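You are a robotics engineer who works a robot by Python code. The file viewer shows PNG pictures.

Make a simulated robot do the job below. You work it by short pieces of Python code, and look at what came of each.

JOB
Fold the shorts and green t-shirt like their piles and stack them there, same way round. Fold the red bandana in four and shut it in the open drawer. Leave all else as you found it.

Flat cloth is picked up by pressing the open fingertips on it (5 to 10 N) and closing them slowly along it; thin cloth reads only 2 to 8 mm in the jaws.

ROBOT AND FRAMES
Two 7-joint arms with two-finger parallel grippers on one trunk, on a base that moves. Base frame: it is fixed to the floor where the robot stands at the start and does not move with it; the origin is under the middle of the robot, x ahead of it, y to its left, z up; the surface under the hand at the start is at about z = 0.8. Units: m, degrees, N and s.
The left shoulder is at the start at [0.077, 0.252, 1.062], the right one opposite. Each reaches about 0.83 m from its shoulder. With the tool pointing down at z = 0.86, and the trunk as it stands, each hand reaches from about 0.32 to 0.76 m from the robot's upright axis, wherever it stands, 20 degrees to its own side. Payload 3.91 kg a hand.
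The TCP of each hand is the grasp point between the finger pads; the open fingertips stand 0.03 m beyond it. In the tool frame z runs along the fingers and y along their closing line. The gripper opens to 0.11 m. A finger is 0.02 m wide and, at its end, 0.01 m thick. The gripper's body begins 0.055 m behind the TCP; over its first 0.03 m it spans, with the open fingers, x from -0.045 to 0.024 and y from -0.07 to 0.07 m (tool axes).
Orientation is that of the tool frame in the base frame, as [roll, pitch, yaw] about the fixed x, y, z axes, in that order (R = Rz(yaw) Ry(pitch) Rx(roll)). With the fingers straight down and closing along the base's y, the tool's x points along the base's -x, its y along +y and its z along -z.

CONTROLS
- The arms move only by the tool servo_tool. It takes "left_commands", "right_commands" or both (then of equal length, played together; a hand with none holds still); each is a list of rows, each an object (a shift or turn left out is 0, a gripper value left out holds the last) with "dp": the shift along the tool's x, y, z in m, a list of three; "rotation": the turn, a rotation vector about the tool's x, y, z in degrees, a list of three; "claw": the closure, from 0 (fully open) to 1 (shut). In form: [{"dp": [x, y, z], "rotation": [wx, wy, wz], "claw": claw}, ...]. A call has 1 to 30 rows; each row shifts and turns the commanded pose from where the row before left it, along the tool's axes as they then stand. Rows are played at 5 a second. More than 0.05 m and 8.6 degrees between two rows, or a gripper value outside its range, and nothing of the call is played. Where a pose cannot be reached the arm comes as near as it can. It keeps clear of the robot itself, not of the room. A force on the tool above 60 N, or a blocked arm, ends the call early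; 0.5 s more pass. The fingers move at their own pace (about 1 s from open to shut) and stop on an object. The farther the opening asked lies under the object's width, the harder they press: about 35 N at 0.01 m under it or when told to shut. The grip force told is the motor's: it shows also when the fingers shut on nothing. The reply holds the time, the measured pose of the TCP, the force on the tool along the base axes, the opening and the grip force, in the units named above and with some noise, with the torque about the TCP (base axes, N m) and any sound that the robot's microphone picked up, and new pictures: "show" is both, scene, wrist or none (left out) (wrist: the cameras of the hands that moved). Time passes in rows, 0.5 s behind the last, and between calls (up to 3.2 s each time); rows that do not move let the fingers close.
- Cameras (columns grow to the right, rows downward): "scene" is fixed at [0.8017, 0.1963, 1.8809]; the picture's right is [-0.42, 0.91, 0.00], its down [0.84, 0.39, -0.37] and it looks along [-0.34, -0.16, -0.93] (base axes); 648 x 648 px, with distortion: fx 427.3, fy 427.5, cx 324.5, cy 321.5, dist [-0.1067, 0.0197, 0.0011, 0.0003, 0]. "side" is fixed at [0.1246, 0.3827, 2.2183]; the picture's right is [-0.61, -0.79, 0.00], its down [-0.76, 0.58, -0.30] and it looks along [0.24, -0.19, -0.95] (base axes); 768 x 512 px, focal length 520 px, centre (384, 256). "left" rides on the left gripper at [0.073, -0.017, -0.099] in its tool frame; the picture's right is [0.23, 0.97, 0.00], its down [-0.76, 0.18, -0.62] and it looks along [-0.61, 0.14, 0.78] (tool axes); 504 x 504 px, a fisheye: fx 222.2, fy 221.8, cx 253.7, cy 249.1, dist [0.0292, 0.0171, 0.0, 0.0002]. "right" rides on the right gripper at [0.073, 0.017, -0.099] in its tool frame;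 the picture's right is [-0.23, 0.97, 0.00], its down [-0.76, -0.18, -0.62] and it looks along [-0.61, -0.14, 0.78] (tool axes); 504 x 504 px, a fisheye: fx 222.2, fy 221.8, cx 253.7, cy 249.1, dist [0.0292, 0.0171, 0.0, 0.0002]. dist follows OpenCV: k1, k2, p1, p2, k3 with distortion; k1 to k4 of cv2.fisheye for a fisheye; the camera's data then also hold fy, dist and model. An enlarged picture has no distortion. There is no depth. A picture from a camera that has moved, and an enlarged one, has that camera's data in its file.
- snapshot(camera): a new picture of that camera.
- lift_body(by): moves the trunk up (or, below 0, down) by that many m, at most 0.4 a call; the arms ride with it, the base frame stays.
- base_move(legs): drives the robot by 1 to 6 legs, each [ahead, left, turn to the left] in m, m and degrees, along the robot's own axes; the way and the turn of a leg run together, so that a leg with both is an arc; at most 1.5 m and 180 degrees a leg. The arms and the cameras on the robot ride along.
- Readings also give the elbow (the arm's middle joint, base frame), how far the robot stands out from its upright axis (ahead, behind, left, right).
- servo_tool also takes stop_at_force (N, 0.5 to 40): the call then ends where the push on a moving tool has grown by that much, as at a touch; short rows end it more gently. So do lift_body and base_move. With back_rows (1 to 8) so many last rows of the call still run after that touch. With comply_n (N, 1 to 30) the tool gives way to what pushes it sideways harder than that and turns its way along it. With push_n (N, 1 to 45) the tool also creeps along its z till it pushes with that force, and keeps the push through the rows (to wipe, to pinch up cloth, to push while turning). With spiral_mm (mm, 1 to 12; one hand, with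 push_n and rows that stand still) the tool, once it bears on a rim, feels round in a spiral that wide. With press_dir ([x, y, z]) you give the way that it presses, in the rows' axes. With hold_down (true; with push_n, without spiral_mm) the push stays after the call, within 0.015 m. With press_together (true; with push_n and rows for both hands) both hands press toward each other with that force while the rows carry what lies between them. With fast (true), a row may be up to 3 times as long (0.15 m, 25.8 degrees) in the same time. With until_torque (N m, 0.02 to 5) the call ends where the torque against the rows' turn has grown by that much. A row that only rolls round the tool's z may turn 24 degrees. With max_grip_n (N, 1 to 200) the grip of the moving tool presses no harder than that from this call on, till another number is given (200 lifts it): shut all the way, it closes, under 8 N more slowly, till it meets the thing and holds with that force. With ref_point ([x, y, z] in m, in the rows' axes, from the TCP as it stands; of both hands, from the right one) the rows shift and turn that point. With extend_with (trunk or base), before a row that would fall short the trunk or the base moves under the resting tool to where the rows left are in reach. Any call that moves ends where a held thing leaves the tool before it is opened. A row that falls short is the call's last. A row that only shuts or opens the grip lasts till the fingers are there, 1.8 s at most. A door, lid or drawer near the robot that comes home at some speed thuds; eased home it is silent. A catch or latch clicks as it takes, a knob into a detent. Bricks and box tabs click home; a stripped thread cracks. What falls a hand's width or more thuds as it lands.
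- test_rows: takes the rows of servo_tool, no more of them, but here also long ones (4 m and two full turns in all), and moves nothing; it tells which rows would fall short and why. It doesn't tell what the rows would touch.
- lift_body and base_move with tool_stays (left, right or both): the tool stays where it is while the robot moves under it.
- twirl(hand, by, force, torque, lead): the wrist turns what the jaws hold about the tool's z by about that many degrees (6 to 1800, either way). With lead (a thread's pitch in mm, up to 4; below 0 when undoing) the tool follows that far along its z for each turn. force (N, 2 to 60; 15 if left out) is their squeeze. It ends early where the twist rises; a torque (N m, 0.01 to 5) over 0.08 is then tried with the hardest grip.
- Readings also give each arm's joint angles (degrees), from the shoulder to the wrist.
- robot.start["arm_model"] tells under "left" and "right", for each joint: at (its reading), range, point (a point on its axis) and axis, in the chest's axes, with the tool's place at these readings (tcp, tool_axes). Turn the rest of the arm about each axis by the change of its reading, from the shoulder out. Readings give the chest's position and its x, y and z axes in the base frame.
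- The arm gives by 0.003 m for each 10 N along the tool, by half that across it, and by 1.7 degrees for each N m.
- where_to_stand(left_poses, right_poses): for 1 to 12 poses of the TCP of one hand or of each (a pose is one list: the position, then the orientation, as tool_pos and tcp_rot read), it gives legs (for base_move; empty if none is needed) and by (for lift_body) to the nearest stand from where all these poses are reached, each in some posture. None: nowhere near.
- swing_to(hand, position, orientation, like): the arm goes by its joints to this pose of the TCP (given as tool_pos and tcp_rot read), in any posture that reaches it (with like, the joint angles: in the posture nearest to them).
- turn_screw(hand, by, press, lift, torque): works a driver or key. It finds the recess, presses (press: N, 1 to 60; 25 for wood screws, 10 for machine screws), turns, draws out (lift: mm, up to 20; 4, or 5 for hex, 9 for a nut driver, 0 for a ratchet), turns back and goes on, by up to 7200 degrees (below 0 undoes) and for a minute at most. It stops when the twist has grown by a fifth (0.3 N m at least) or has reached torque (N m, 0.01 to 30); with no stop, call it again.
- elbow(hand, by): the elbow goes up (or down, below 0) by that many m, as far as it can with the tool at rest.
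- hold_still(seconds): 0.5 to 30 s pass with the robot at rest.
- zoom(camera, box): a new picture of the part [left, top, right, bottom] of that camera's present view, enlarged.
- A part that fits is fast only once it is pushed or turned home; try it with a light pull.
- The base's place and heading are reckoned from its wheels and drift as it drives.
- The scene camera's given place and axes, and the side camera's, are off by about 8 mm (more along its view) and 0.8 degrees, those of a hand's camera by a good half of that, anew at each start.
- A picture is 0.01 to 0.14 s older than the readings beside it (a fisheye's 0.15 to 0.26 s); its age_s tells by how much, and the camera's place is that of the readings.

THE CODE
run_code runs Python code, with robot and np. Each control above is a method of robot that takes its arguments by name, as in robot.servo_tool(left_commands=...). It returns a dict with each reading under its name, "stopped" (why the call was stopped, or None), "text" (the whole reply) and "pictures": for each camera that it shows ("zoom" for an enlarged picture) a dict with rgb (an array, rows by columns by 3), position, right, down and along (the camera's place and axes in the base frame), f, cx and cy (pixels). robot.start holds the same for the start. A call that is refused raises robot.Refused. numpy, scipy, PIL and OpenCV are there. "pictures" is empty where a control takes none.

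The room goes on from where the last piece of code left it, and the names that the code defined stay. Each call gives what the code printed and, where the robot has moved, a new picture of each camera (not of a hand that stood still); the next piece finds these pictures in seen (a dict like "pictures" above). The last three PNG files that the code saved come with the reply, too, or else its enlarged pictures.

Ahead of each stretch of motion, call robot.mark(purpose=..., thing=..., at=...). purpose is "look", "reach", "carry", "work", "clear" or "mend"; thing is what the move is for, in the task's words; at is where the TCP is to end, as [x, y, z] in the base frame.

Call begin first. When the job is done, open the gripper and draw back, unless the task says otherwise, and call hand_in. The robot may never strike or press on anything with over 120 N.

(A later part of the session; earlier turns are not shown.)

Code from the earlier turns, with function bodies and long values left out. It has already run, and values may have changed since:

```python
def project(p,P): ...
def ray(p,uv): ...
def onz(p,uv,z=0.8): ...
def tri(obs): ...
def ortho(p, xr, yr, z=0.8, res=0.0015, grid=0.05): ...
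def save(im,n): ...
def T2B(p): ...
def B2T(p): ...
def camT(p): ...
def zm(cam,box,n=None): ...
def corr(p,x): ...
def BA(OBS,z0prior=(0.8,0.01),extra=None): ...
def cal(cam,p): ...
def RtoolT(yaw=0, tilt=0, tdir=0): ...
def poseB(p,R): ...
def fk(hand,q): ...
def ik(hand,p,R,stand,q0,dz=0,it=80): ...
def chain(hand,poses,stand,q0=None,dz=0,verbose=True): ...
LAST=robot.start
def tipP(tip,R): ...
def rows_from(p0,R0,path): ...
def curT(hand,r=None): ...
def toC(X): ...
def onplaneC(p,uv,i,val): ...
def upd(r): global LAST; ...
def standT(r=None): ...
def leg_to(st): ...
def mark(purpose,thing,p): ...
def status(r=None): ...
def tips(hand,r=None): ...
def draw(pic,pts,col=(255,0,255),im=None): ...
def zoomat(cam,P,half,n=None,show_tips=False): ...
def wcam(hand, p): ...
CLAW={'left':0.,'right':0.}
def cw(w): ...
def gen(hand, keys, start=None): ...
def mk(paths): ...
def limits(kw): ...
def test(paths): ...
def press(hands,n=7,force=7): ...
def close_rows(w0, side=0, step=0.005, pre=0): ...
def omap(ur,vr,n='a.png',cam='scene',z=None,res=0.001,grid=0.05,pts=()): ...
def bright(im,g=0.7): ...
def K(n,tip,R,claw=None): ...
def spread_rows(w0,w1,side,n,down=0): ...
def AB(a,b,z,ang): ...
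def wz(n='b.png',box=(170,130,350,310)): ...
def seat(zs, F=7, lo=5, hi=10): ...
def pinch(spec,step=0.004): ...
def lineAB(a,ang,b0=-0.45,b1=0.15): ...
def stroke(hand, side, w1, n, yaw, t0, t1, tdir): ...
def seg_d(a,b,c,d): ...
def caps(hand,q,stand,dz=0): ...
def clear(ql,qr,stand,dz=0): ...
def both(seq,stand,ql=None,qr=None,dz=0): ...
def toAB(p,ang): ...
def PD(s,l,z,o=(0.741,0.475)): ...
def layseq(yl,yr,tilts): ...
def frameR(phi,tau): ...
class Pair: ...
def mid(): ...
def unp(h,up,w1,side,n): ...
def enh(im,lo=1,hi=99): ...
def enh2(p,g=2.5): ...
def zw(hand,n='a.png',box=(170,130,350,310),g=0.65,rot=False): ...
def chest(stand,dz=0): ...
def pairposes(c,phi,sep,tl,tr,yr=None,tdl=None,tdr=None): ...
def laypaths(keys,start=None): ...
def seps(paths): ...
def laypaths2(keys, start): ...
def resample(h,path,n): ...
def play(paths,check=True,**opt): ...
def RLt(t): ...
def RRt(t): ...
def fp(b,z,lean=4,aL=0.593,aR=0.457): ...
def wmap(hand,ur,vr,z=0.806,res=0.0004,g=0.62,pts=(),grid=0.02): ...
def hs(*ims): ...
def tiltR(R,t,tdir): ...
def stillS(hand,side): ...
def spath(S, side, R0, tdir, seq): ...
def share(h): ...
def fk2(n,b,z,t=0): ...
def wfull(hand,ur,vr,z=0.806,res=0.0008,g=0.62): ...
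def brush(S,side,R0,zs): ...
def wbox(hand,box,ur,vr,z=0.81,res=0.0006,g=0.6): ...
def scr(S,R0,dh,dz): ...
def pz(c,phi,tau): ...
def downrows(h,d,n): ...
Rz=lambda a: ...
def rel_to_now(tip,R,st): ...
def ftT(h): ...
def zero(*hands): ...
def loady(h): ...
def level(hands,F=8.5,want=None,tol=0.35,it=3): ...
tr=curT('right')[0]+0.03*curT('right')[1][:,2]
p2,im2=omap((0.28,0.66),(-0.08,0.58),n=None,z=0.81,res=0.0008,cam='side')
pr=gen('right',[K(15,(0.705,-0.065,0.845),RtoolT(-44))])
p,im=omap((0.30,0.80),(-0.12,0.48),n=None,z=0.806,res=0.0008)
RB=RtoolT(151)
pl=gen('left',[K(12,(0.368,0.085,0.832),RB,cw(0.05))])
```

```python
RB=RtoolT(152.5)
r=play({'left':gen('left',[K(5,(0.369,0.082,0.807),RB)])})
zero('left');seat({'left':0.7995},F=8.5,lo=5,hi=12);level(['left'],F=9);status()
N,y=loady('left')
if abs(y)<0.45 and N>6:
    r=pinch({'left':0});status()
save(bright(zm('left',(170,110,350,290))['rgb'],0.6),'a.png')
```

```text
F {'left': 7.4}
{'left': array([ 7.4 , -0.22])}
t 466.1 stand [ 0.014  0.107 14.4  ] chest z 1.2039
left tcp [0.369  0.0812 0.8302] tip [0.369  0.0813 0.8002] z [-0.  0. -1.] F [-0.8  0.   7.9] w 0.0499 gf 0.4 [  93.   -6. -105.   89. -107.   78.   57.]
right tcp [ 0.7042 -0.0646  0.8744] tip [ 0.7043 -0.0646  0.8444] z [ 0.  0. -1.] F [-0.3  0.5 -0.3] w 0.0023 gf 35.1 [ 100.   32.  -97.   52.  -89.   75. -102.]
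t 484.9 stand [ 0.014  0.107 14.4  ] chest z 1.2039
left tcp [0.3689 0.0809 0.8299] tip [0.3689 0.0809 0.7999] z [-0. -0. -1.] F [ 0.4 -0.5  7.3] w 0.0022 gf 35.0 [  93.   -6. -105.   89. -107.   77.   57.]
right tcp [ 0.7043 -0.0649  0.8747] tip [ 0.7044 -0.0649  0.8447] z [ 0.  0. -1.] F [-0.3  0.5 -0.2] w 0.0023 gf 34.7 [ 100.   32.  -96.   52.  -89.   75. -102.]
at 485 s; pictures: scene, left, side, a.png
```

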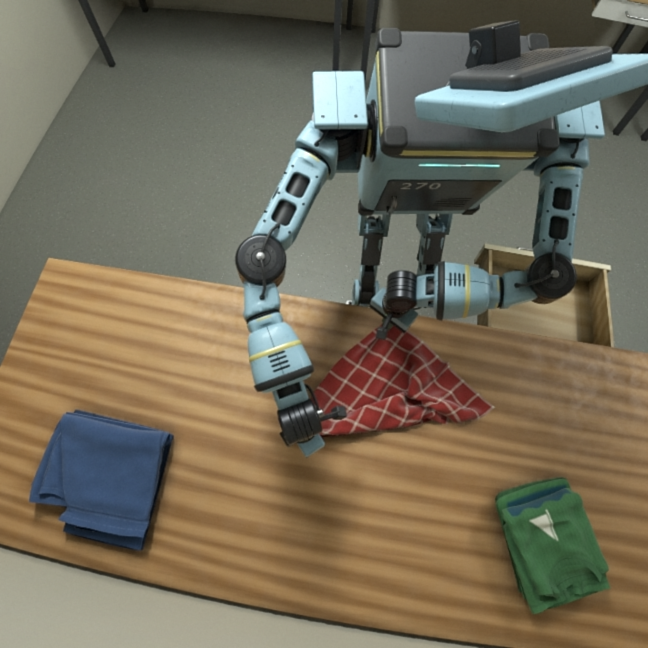

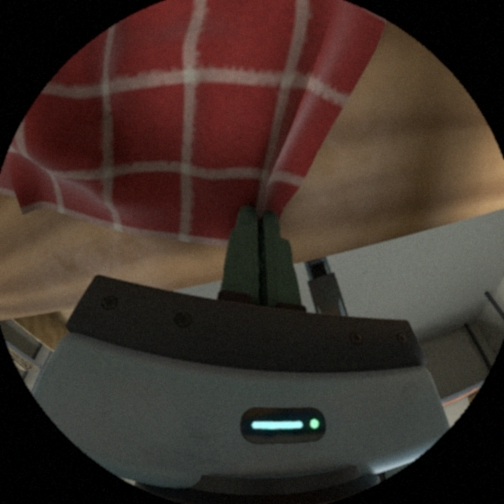

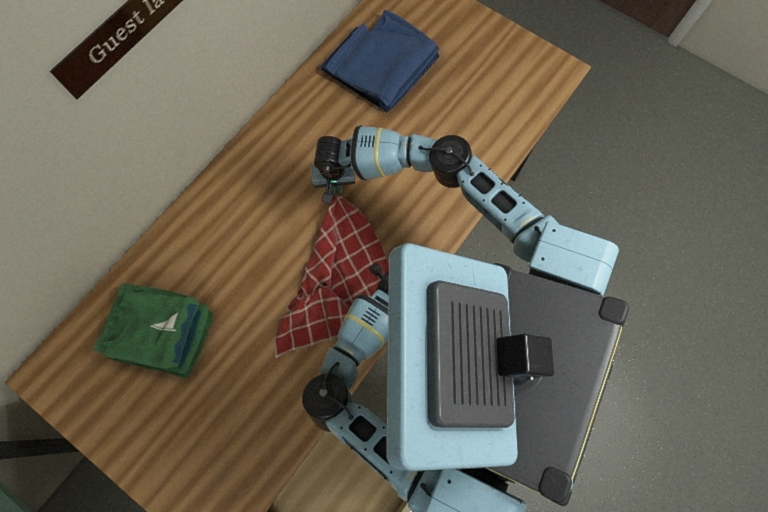

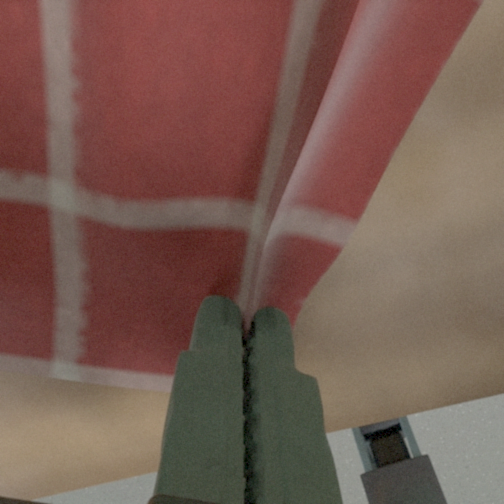

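```python
mark('work','red bandana',(0.52,0.44,1.275))
def kk(n,c,phi,sep,t):
    L,Rr=pairposes(c,phi,sep,t,t,yr=phi-90);return K(n,*L),K(n,*Rr)
tl=curT('left')[0]+0.03*curT('left')[1][:,2];tr=curT('right')[0]+0.03*curT('right')[1][:,2]
ks=[(K(2,tl+[0,0.003,0.02],curT('left')[1]),K(2,tr+[0,0.002,0.008],curT('right')[1])),kk(9,(0.55,0.08,0.96),50,0.375,10),kk(17,(0.565,0.18,1.13),28,0.385,35),kk(25,(0.585,0.253,1.26),14.4,0.39,60)]
pl=gen('left',[k[0] for k in ks]);pr=gen('right',[k[1] for k in ks])
print([round(np.linalg.norm(a[0]+0.03*a[1][:,2]-b[0]-0.03*b[1][:,2]),3) for a,b in zip(pl,pr)])
both([(pl[i][:2],pr[i][:2]) for i in range(4,25,4)],standT(),dz=0.13)
r=play({'left':pl,'right':pr});status()
```

```text
[np.float64(0.368), np.float64(0.368), np.float64(0.367), np.float64(0.367), np.float64(0.368), np.float64(0.369), np.float64(0.371), np.float64(0.373), np.float64(0.375), np.float64(0.376), np.float64(0.377), np.float64(0.378), np.float64(0.379), np.float64(0.38), np.float64(0.382), np.float64(0.383), np.float64(0.385), np.float64(0.386), np.float64(0.387), np.float64(0.388), np.float64(0.389), np.float64(0.389), np.float64(0.39), np.float64(0.39), np.float64(0.39)]
L [0.38 0.12 0.9 ] 0.000 [ 101   -1 -100   98 -102   84   55] R [ 0.7  -0.06  0.92] 0.000 [104  37 -96  60 -89  77 -99] (np.float64(0.184), 'cam', 'cam')
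L [0.4  0.2  0.99] 0.000 [113  10 -96 107 -96  91  43] R [ 0.69 -0.04  0.99] 0.000 [109  43 -93  73 -88  77 -96] (np.float64(0.185), 'cam', 'cam')
L [0.43 0.27 1.07] 0.000 [123  20 -94 113 -98  95  28] R [ 0.67 -0.02  1.07] 0.000 [116  50 -90  90 -93  75 -76] (np.float64(0.19), 'cam', 'cam')
L [0.46 0.34 1.15] 0.000 [ 131   30  -93  116 -105   94    7] R [0.64 0.   1.15] 0.000 [ 122   53  -87  103 -101   73  -51] (np.float64(0.195), 'cam', 'cam')
L [0.49 0.4  1.23] 0.000 [ 136   41  -92  116 -115   86   -8] R [0.62 0.03 1.23] 0.000 [ 129   50  -85  112 -115   76  -31] (np.float64(0.199), 'cam', 'cam')
L [0.51 0.44 1.27] 0.000 [ 137   46  -91  115 -122   78  -18] R [0.61 0.06 1.27] 0.000 [ 132   46  -85  115 -123   81  -20] (np.float64(0.2), 'cam', 'cam')
t 490.4 stand [ 0.014  0.107 14.4  ] chest z 1.204
left tcp [0.5111 0.435  1.2737] tip [0.5362 0.4415 1.2586] z [ 0.84  0.22 -0.5 ] F [ 1.4 -5.7 -0.1] w 0.0022 gf 34.9 [ 137.   46.  -92.  114. -122.   77.  -18.]
right tcp [0.6079 0.0586 1.2768] tip [0.633  0.0653 1.2618] z [ 0.84  0.23 -0.5 ] F [-1.1  5.7  0.2] w 0.0023 gf 35.0 [ 132.   45.  -85.  114. -123.   80.  -20.]
at 490 s; pictures: scene, right, left, side
```

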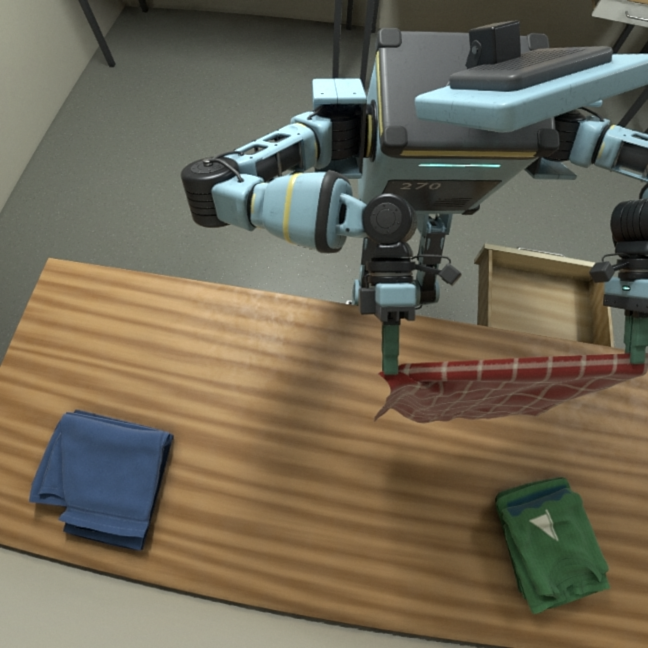

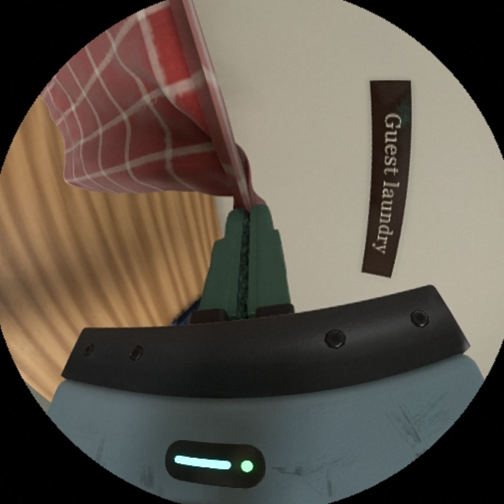

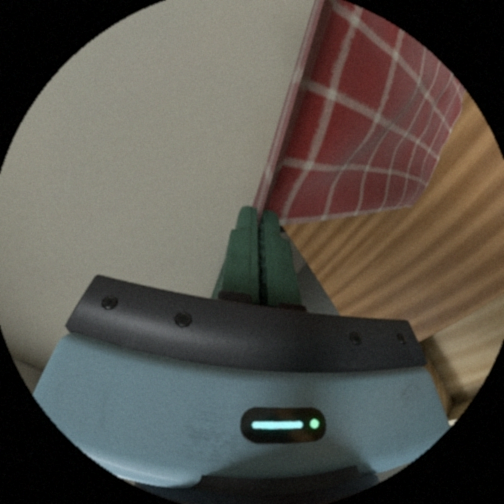

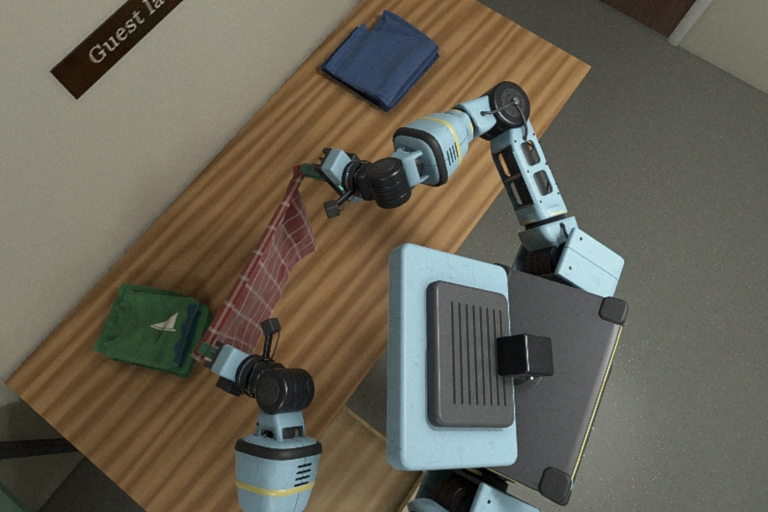

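```python
r=upd(robot.base_move(legs=[leg_to((0.19,0.0,0))]));status()
c=mid();p1=zoomat('scene',c-[0,0,0.18],0.33);p2=zoomat('side',c-[0,0,0.18],0.26);save(hs(bright(p1['rgb'],0.7),bright(p2['rgb'],0.7)),'a.png')
```

```text
t 493.4 stand [ 0.19   0.002 -0.1  ] chest z 1.2038
left tcp [0.7565 0.196  1.2735] tip [0.7826 0.1961 1.2586] z [ 0.87  0.   -0.5 ] F [ 0.1 -5.3 -0.1] w 0.0022 gf 34.6 [ 137.   46.  -92.  114. -122.   77.  -18.]
right tcp [ 0.7562 -0.1929  1.2761] tip [ 0.7822 -0.1926  1.2611] z [ 0.87  0.01 -0.5 ] F [0.8 5.3 0.3] w 0.0023 gf 35.2 [ 132.   45.  -85.  114. -123.   80.  -20.]
at 494 s; pictures: scene, right, left, side, a.png
```

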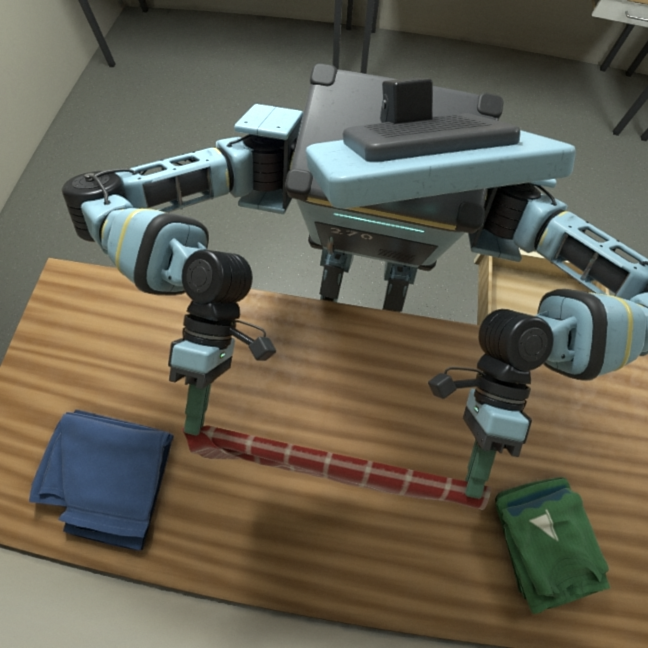

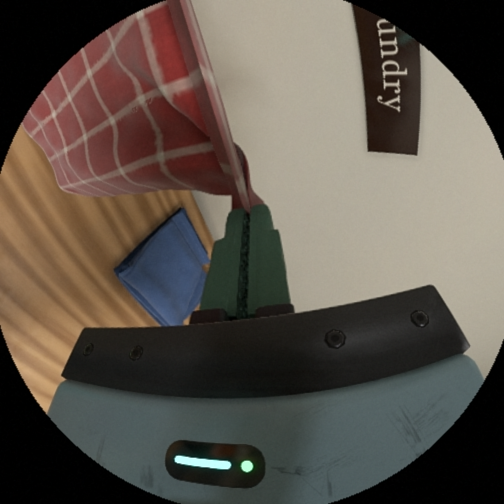

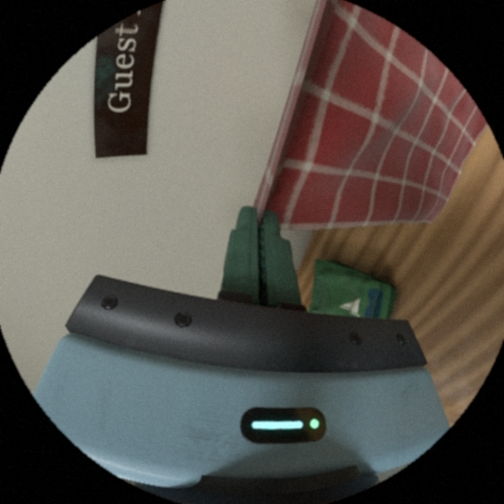

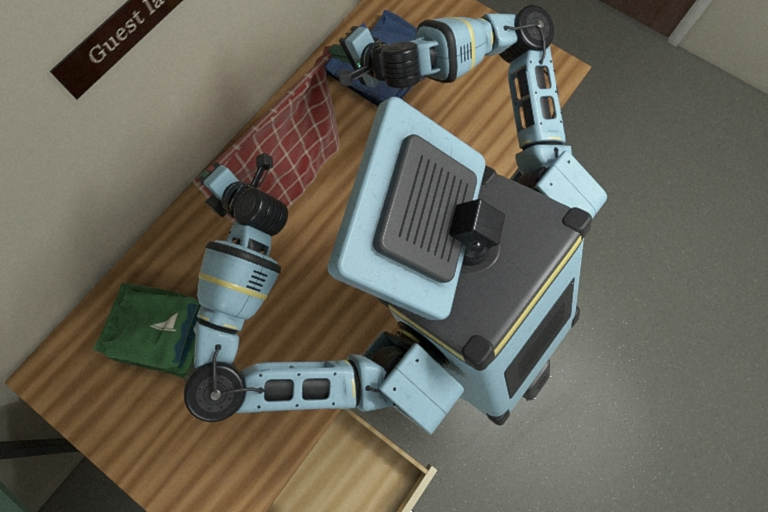

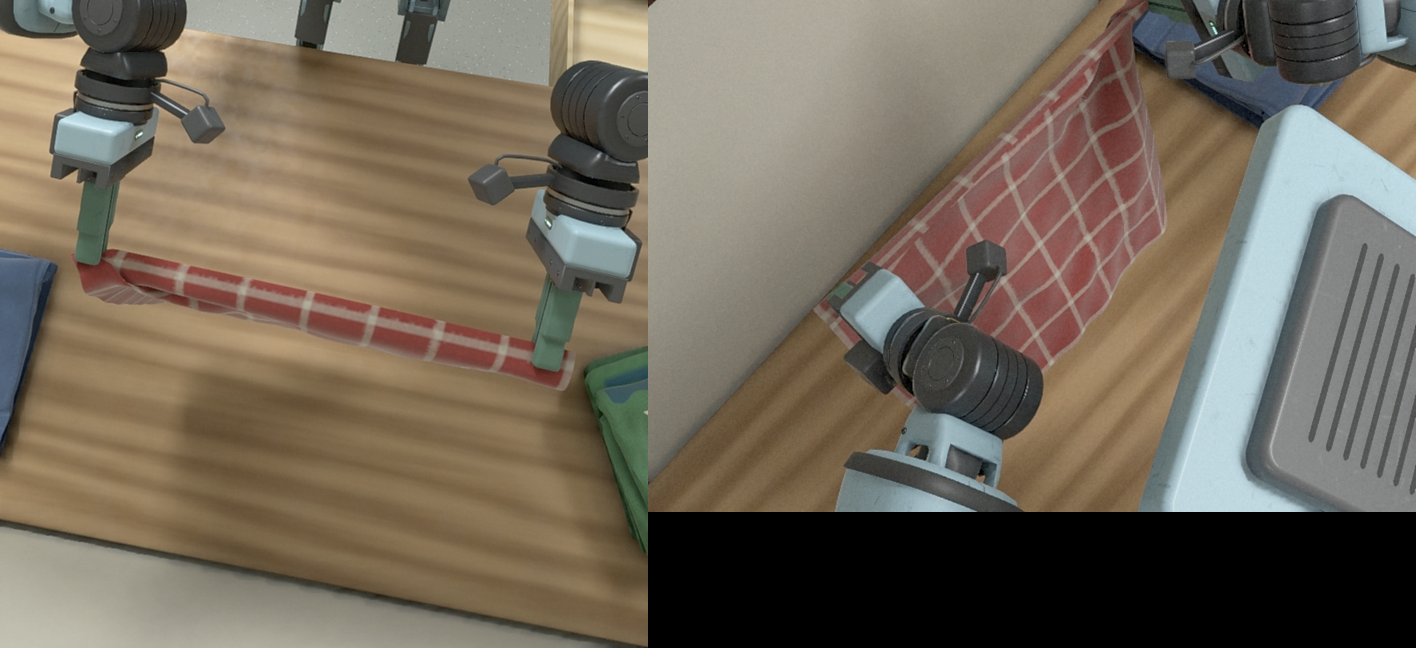

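```python
mark('work','red bandana',(0.50,0.192,0.833))
c=mid()
def lk(n,u,z,t,sep=0.384,v=0.0): return (n,np.array([u,v,z]),0,sep,t,0,t,0,180)
keys=[lk(8,0.975,1.225,68),lk(11,0.955,1.165,66),lk(15,0.86,1.085,56),lk(22,0.69,0.94,34),lk(28,0.565,0.84,14),lk(33,0.50,0.812,0)]
pp=laypaths2(keys,(c,0,0.3887,60,0,60,0,180))
both([(pp['left'][i][:2],pp['right'][i][:2]) for i in range(3,33,5)]+[(pp['left'][-1][:2],pp['right'][-1][:2])],standT(),dz=0.13)
r=play(pp);status()
p,im=omap((0.40,1.0),(-0.30,0.30),n=None,z=0.804,res=0.001);p2,im2=omap((0.40,1.0),(-0.30,0.30),n=None,z=0.804,res=0.001,cam='side');save(hs(bright(im,0.75),bright(im2,0.75)),'b.png')
```

```text
L [0.87 0.19 1.26] 0.000 [ 131   37  -94   93 -130   64  -23] R [ 0.87 -0.19  1.26] 0.000 [ 126   37  -88   93 -132   67  -26] (np.float64(0.196), 'cam', 'cam')
L [0.94 0.19 1.22] 0.000 [ 124   29  -96   75 -136   52  -25] R [ 0.94 -0.19  1.22] 0.000 [ 120   30  -90   75 -138   54  -28] (np.float64(0.194), 'cam', 'cam')
L [0.86 0.19 1.12] 0.000 [ 119   39  -99   98 -140   61  -14] R [ 0.86 -0.19  1.12] 0.000 [ 115   39  -93   98 -141   63  -17] (np.float64(0.194), 'cam', 'cam')
L [0.74 0.19 1.02] 0.000 [ 115   46 -102  119 -136   71   -6] R [ 0.74 -0.19  1.02] 0.000 [ 109   47  -96  119 -137   73  -10] (np.float64(0.194), 'cam', 'cam')
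L [0.63 0.19 0.93] 0.000 [ 107   48 -107  129 -132   75    0] R [ 0.63 -0.19  0.93] 0.000 [ 102   50 -101  129 -133   77   -3] (np.float64(0.194), 'cam', 'cam')
L [0.54 0.19 0.86] 0.000 [ 100   48 -111  132 -126   74    2] R [ 0.54 -0.19  0.86] 0.000 [  95   50 -105  132 -127   77   -1] (np.float64(0.194), 'cam', 'cam')
L [0.5  0.19 0.84] 0.000 [  98   48 -112  132 -118   73    0] R [ 0.5  -0.19  0.84] 0.000 [  93   50 -106  132 -119   77   -3] (np.float64(0.194), 'cam', 'cam')
t 501.4 stand [ 0.19   0.002 -0.1  ] chest z 1.2044
left tcp [0.5    0.1902 0.8421] tip [0.5    0.1903 0.8121] z [-0.  0. -1.] F [-0.2 -0.6  0. ] w 0.002 gf 34.8 [  98.   48. -112.  132. -118.   73.   -0.]
right tcp [ 0.501  -0.193   0.8415] tip [ 0.501  -0.1932  0.8115] z [ 0.   -0.01 -1.  ] F [0.1 0.7 1.5] w 0.0024 gf 35.1 [  92.   49. -106.  132. -119.   77.   -3.]
at 502 s; pictures: scene, right, left, side, b.png
```

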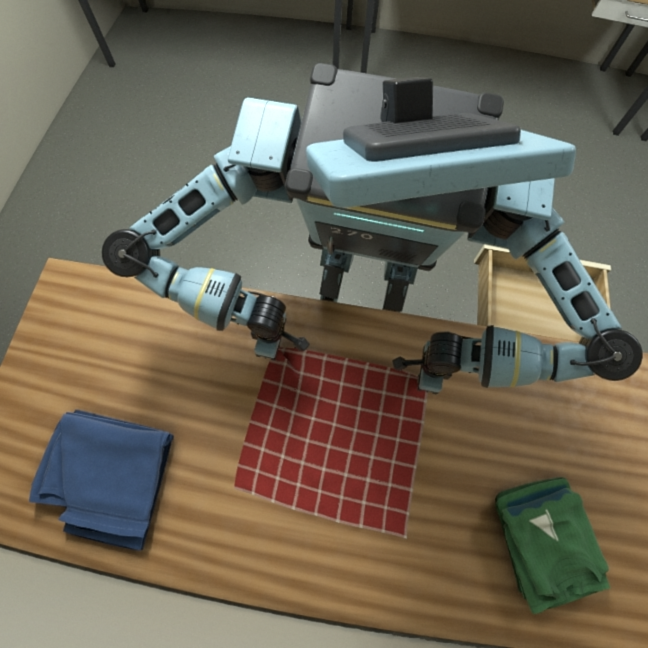

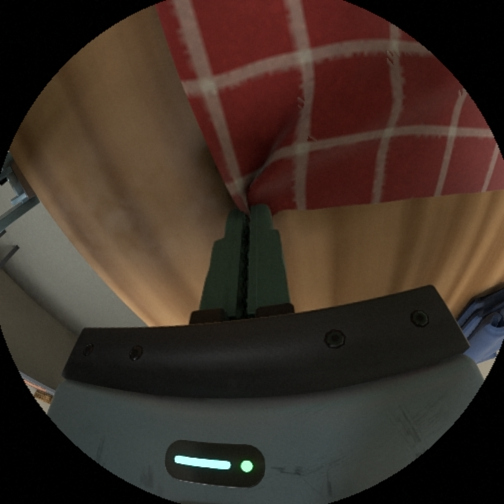

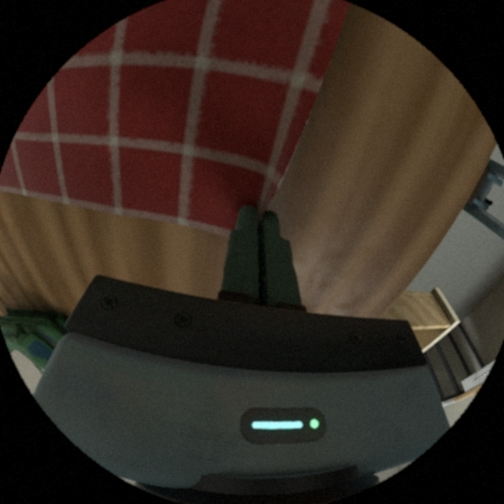

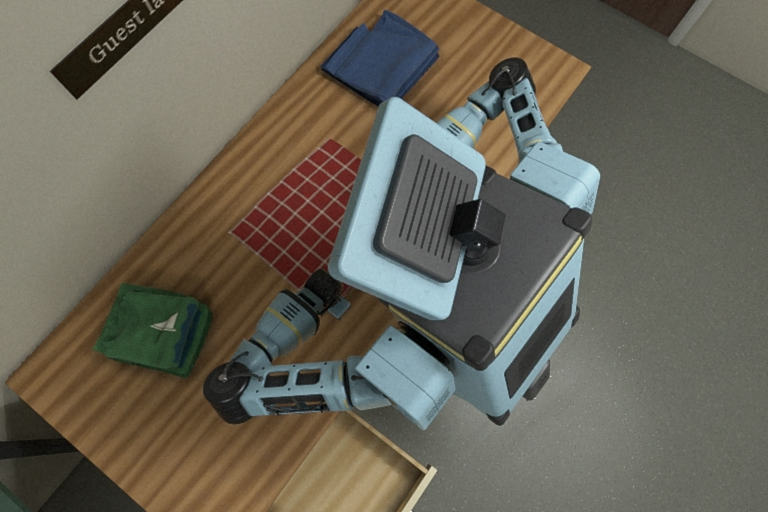

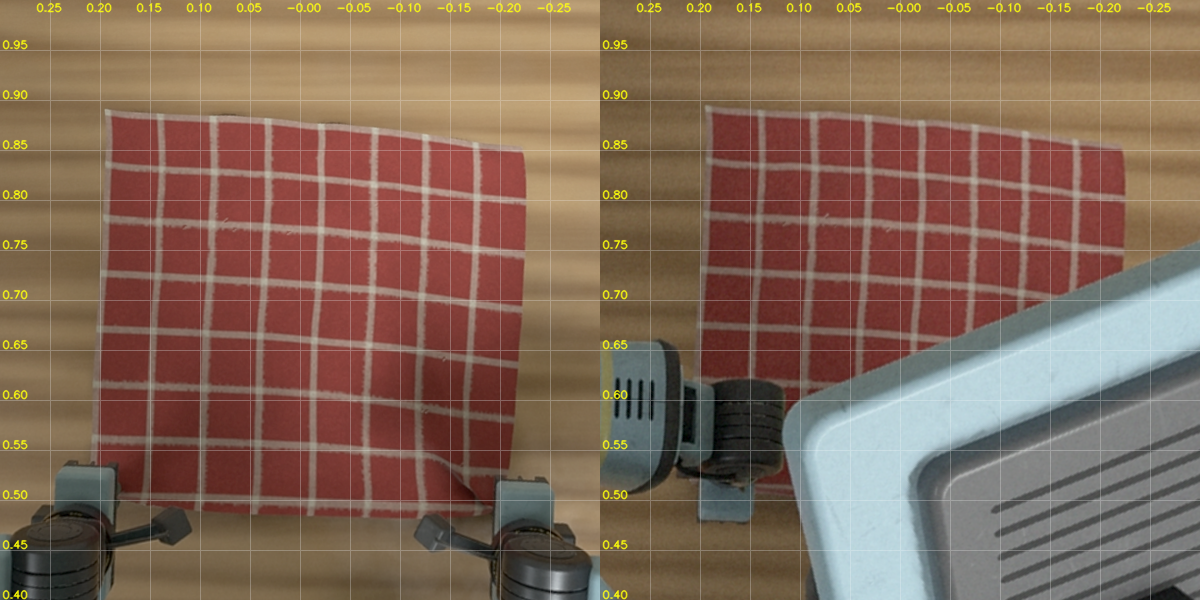

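```python
a=bright(zm('left',(230,0,430,240))['rgb'],0.55);b=bright(zm('right',(110,0,310,240))['rgb'],0.55);save(hs(a,b),'a.png')
p1=zoomat('scene',(0.5,-0.12,0.81),0.1);p2=zoomat('scene',(0.5,0.12,0.81),0.1);save(hs(bright(p1['rgb'],0.7),bright(p2['rgb'],0.7)),'b.png')
```

```text
at 502 s; pictures: a.png, b.png
```

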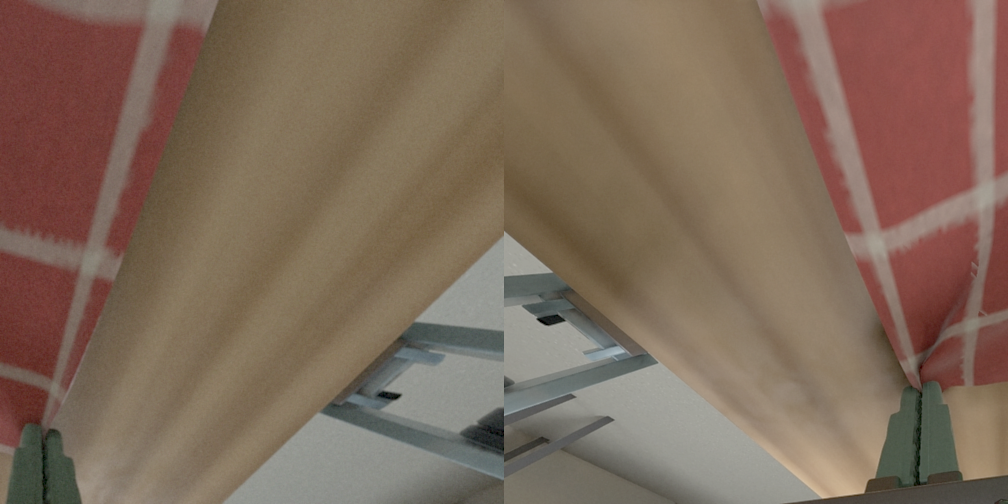

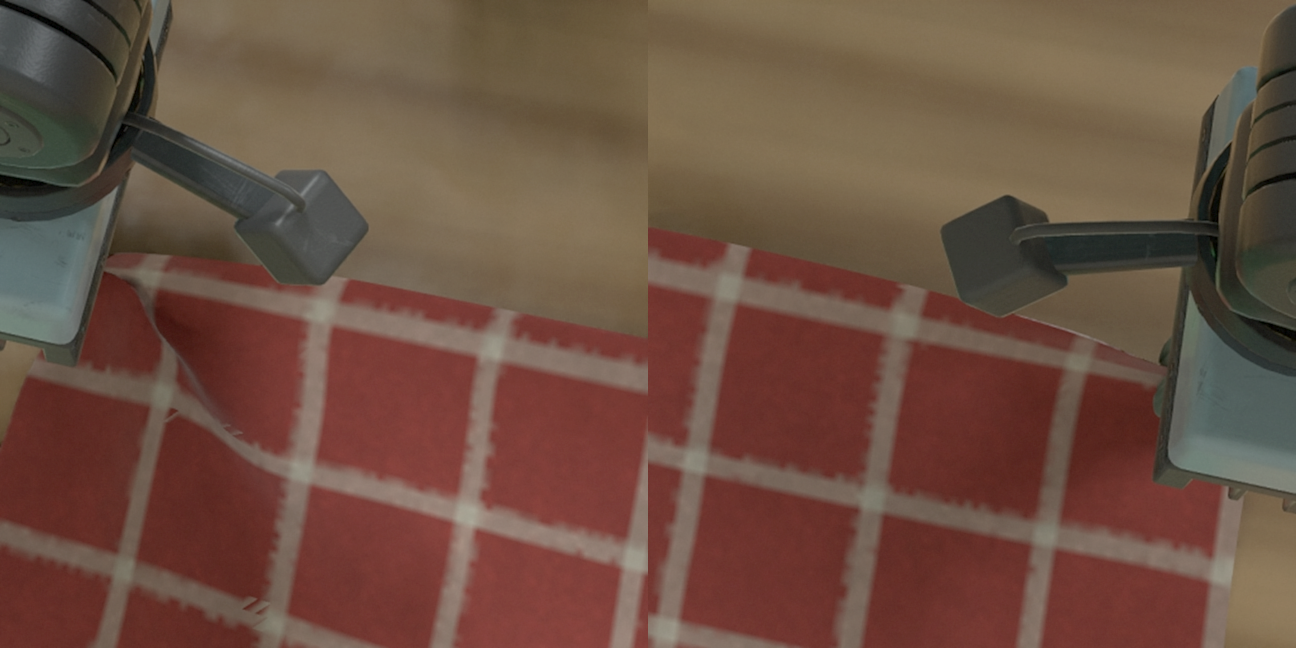

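```python
SL=stillS('left',-1);SR=stillS('right',1)
RLb=RtoolT(90);RRb=RtoolT(-90)
seq=[(0.013,0,-0.004),(0.024,0,-0.007),(0.037,0,-0.007),(0.05,0,-0.006)]
pl=spath(SL,-1,RLb,0,seq);pr=spath(SR,1,RRb,0,[(w,t,d*0.7) for w,t,d in seq])
CLAW['left']=CLAW['right']=cw(0.05)
mark('reach','red bandana',(0.672,0.187,0.832))
tl=pl[-1][0]+0.03*pl[-1][1][:,2];tr=pr[-1][0]+0.03*pr[-1][1][:,2]
pl+=gen('left',[K(3,tl+[0,0,0.04],RLb),K(11,(0.66,0.187,0.845),RtoolT(86)),K(13,(0.670,0.187,0.832),RtoolT(86))],start=pl[-1][:2])
pr+=gen('right',[K(3,tr+[0,0,0.04],RRb),K(11,(0.628,-0.2,0.845),RtoolT(-95)),K(13,(0.636,-0.2,0.832),RtoolT(-95))],start=pr[-1][:2])
r=play({'left':pl,'right':pr});status()
p,im=omap((0.40,1.0),(-0.30,0.30),n=None,z=0.804,res=0.001);save(bright(im,0.75),'b.png')
save(hs(wbox('left',(100,50,410,340),(0.56,0.78),(0.06,0.26),z=0.802,res=0.0004,g=0.7),wbox('right',(100,50,410,340),(0.53,0.75),(-0.27,-0.07),z=0.803,res=0.0004,g=0.7)),'a.png')
```

```text
t 505.4 stand [ 0.19   0.002 -0.1  ] chest z 1.2049
left tcp [0.6699 0.1877 0.861 ] tip [0.6698 0.1877 0.831 ] z [-0.  0. -1.] F [-0.  -0.4  0.3] w 0.0503 gf 0.1 [ 103.   38. -106.   99.  -99.   71.  -31.]
right tcp [ 0.6356 -0.2002  0.862 ] tip [ 0.6356 -0.2002  0.832 ] z [ 0.  0. -1.] F [-0.1  0.4  0.1] w 0.0505 gf 0.1 [  98.   43. -100.  107. -104.   75.  -18.]
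at 505 s; pictures: scene, right, left, side, b.png, a.png
```

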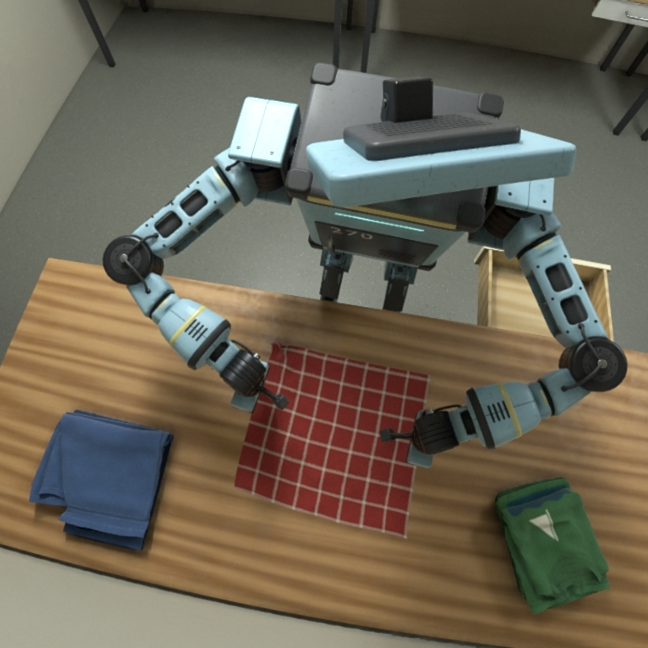

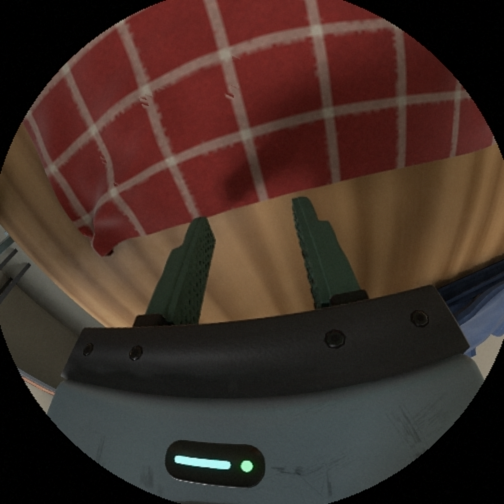

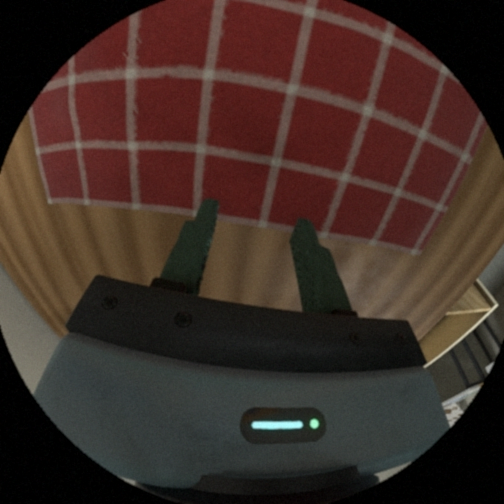

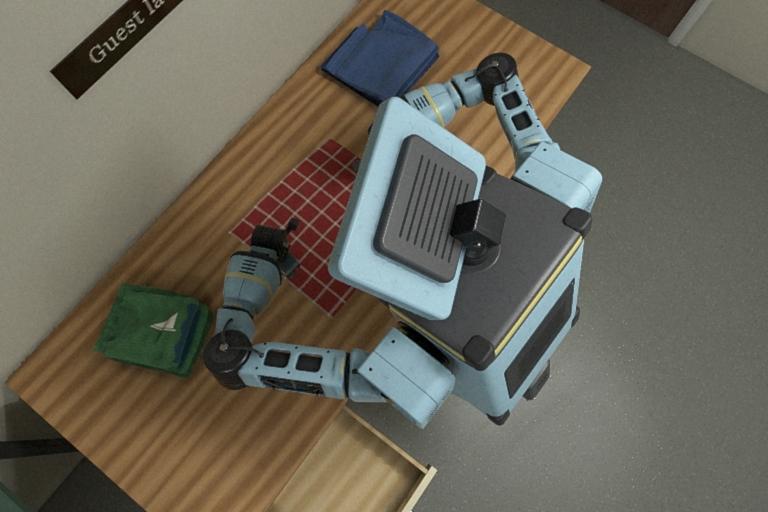

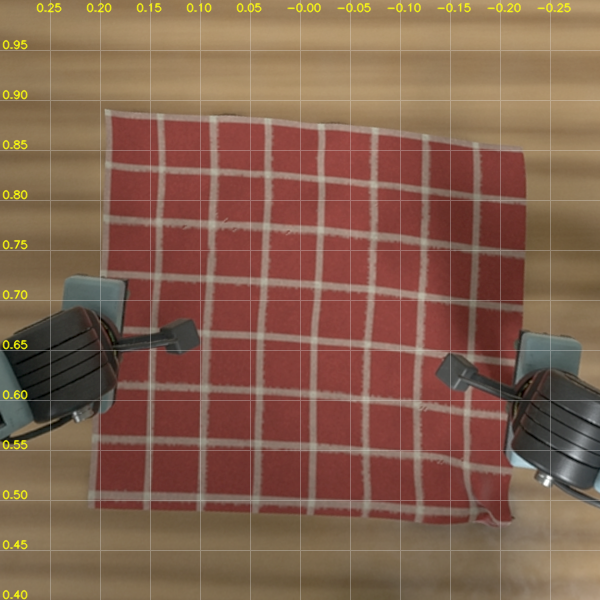

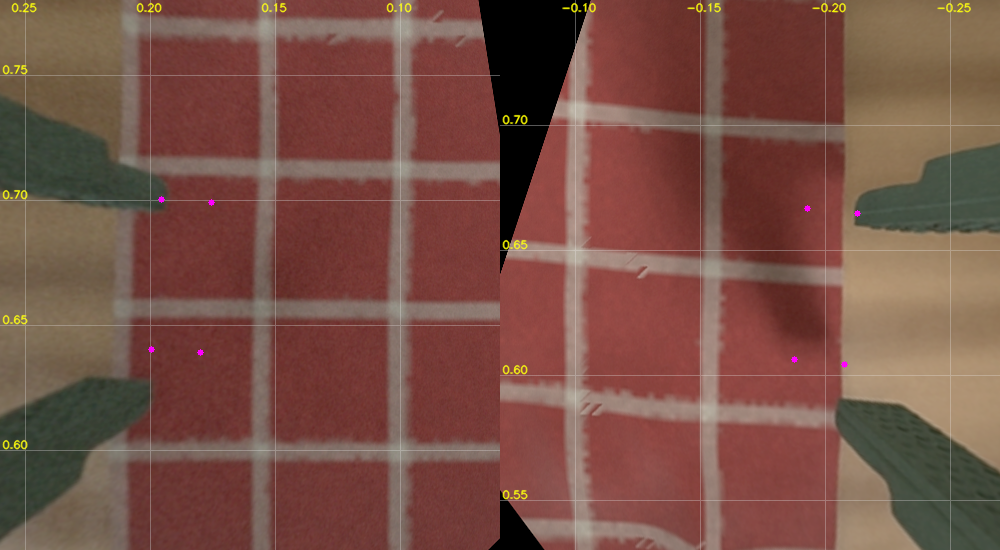

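```python
RLb=RtoolT(88.5);RRb=RtoolT(-93)
r=play({'left':gen('left',[K(4,(0.660,0.196,0.817),RLb),K(6,(0.6595,0.1965,0.8075),RLb)]),'right':gen('right',[K(4,(0.643,-0.191,0.818),RRb),K(6,(0.6435,-0.1905,0.809),RRb)])})
zero('left','right');status()
wz('a.png')
```

```text
t 507.0 stand [ 0.19   0.002 -0.1  ] chest z 1.2049
left tcp [0.6595 0.1963 0.8382] tip [0.6595 0.1961 0.8082] z [ 0.   -0.01 -1.  ] F [-0.1 -0.2  0. ] w 0.0503 gf 0.0 [ 100.   39. -106.  100. -102.   69.  -28.]
right tcp [ 0.6435 -0.1907  0.8385] tip [ 0.6436 -0.1906  0.8085] z [ 0.  0. -1.] F [-0.   0.6 -0.1] w 0.0505 gf 0.0 [  95.   40. -101.  103. -106.   73.  -21.]
at 507 s; pictures: scene, right, left, side, a.png
```

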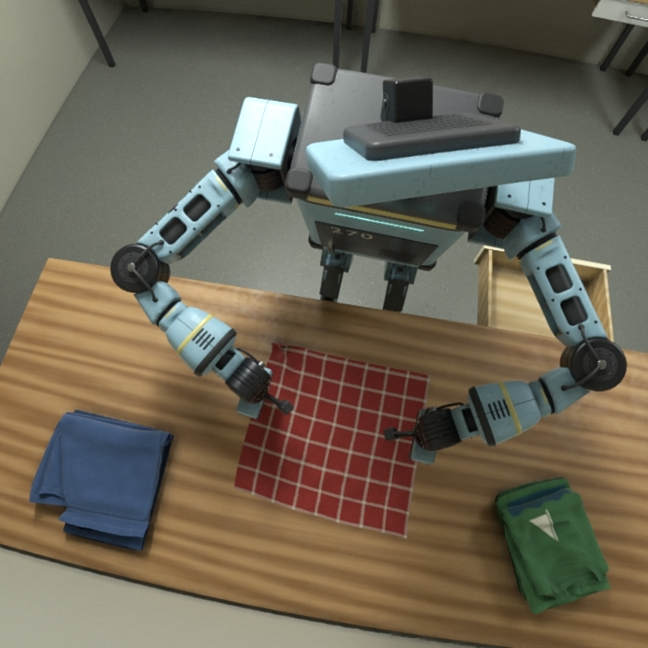

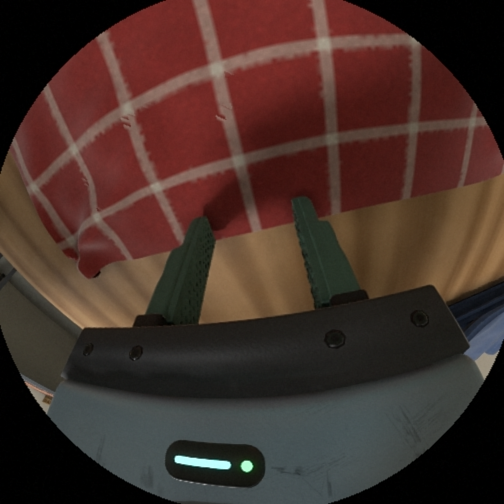

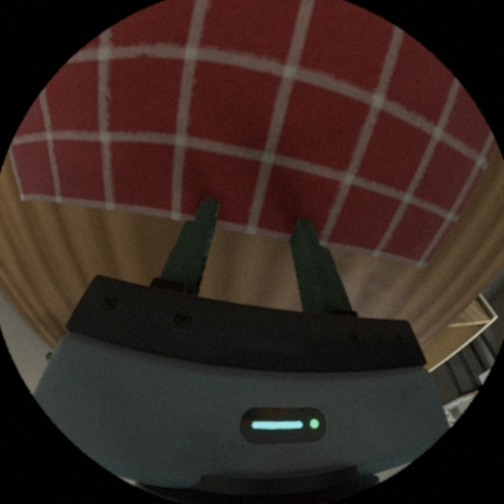

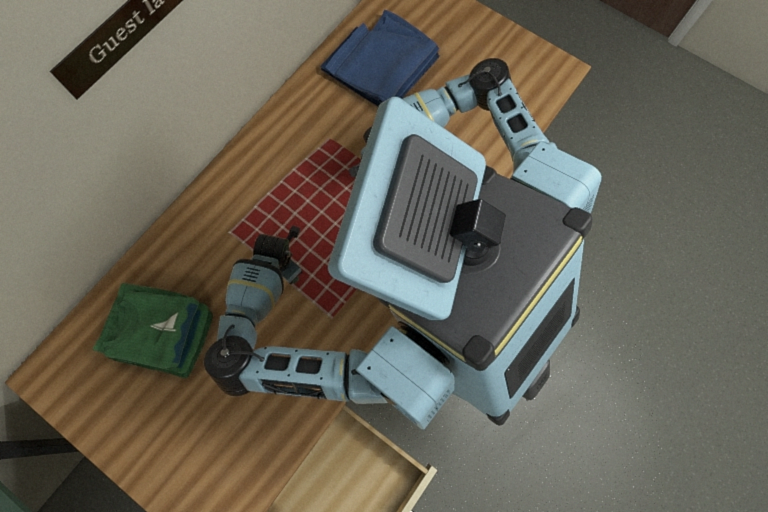

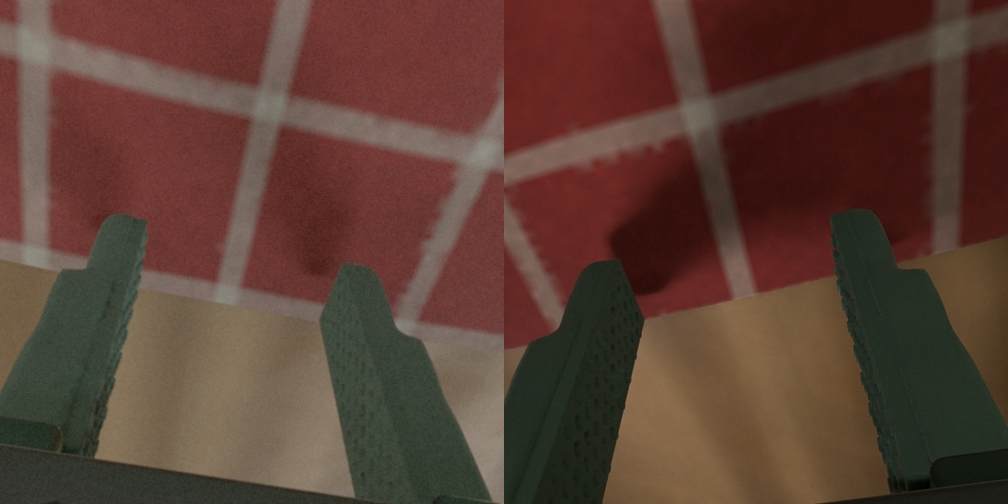

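```python
seat({'left':0.801,'right':0.8015},F=8.5,lo=5,hi=12);level(['left','right'],F=9,it=4);status()
def pinch0(hands,step=0.004):
    kw={}
    for h in hands:
        w=LAST[h+'_grip_width'];rows=[]
        while w-step>0.0125:
            w-=step;rows.append({'dp':[0,0,0.00004],'claw':cw(w)})
        rows+=[{'dp':[0,0,0.00004],'claw':1.0}]*2+[{'dp':[0,0,0],'claw':1.0}]
        kw[h+'_commands']=rows;CLAW[h]=1.0
    n=max(len(v) for v in kw.values())
    for v in kw.values(): v+=[{'dp':[0,0,0],'claw':1.0}]*(n-len(v))
    return upd(robot.servo_tool(**kw))
if all(abs(loady(h)[1])<0.45 and loady(h)[0]>6 for h in('left','right')):
    r=pinch0(['left','right']);status()
wz('a.png')
```

```text
F {'left': 6.7, 'right': 5.8}
{'left': array([6.71, 0.82]), 'right': array([ 5.8 , -0.42])}
{'left': array([ 5.2 , -0.29]), 'right': array([ 7.6 , -0.12])}
{'left': array([ 7.4 , -0.26]), 'right': array([10.01, -0.28])}
t 508.6 stand [ 0.19   0.002 -0.1  ] chest z 1.2053
left tcp [0.66   0.1959 0.8298] tip [0.6599 0.1958 0.7998] z [-0. -0. -1.] F [-1.   1.5  7.4] w 0.0503 gf 0.0 [  99.   39. -107.   98. -102.   68.  -28.]
right tcp [ 0.6437 -0.1904  0.8316] tip [ 0.6438 -0.1903  0.8016] z [ 0.  0. -1.] F [-0.9 -0.9  9.9] w 0.0505 gf 0.2 [  94.   40. -101.  102. -106.   72.  -21.]
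t 523.2 stand [ 0.19   0.002 -0.1  ] chest z 1.2052
left tcp [0.6606 0.1961 0.8297] tip [0.6606 0.196  0.7997] z [ 0.   -0.01 -1.  ] F [ 1.1 -0.2  5.8] w 0.0022 gf 35.3 [  99.   39. -107.   98. -102.   68.  -29.]
right tcp [ 0.6445 -0.1902  0.8318] tip [ 0.6446 -0.19    0.8018] z [ 0.01  0.   -1.  ] F [1.  0.1 8.4] w 0.0022 gf 30.7 [  94.   40. -101.  102. -107.   72.  -21.]
at 523 s; pictures: scene, right, left, side, a.png
```

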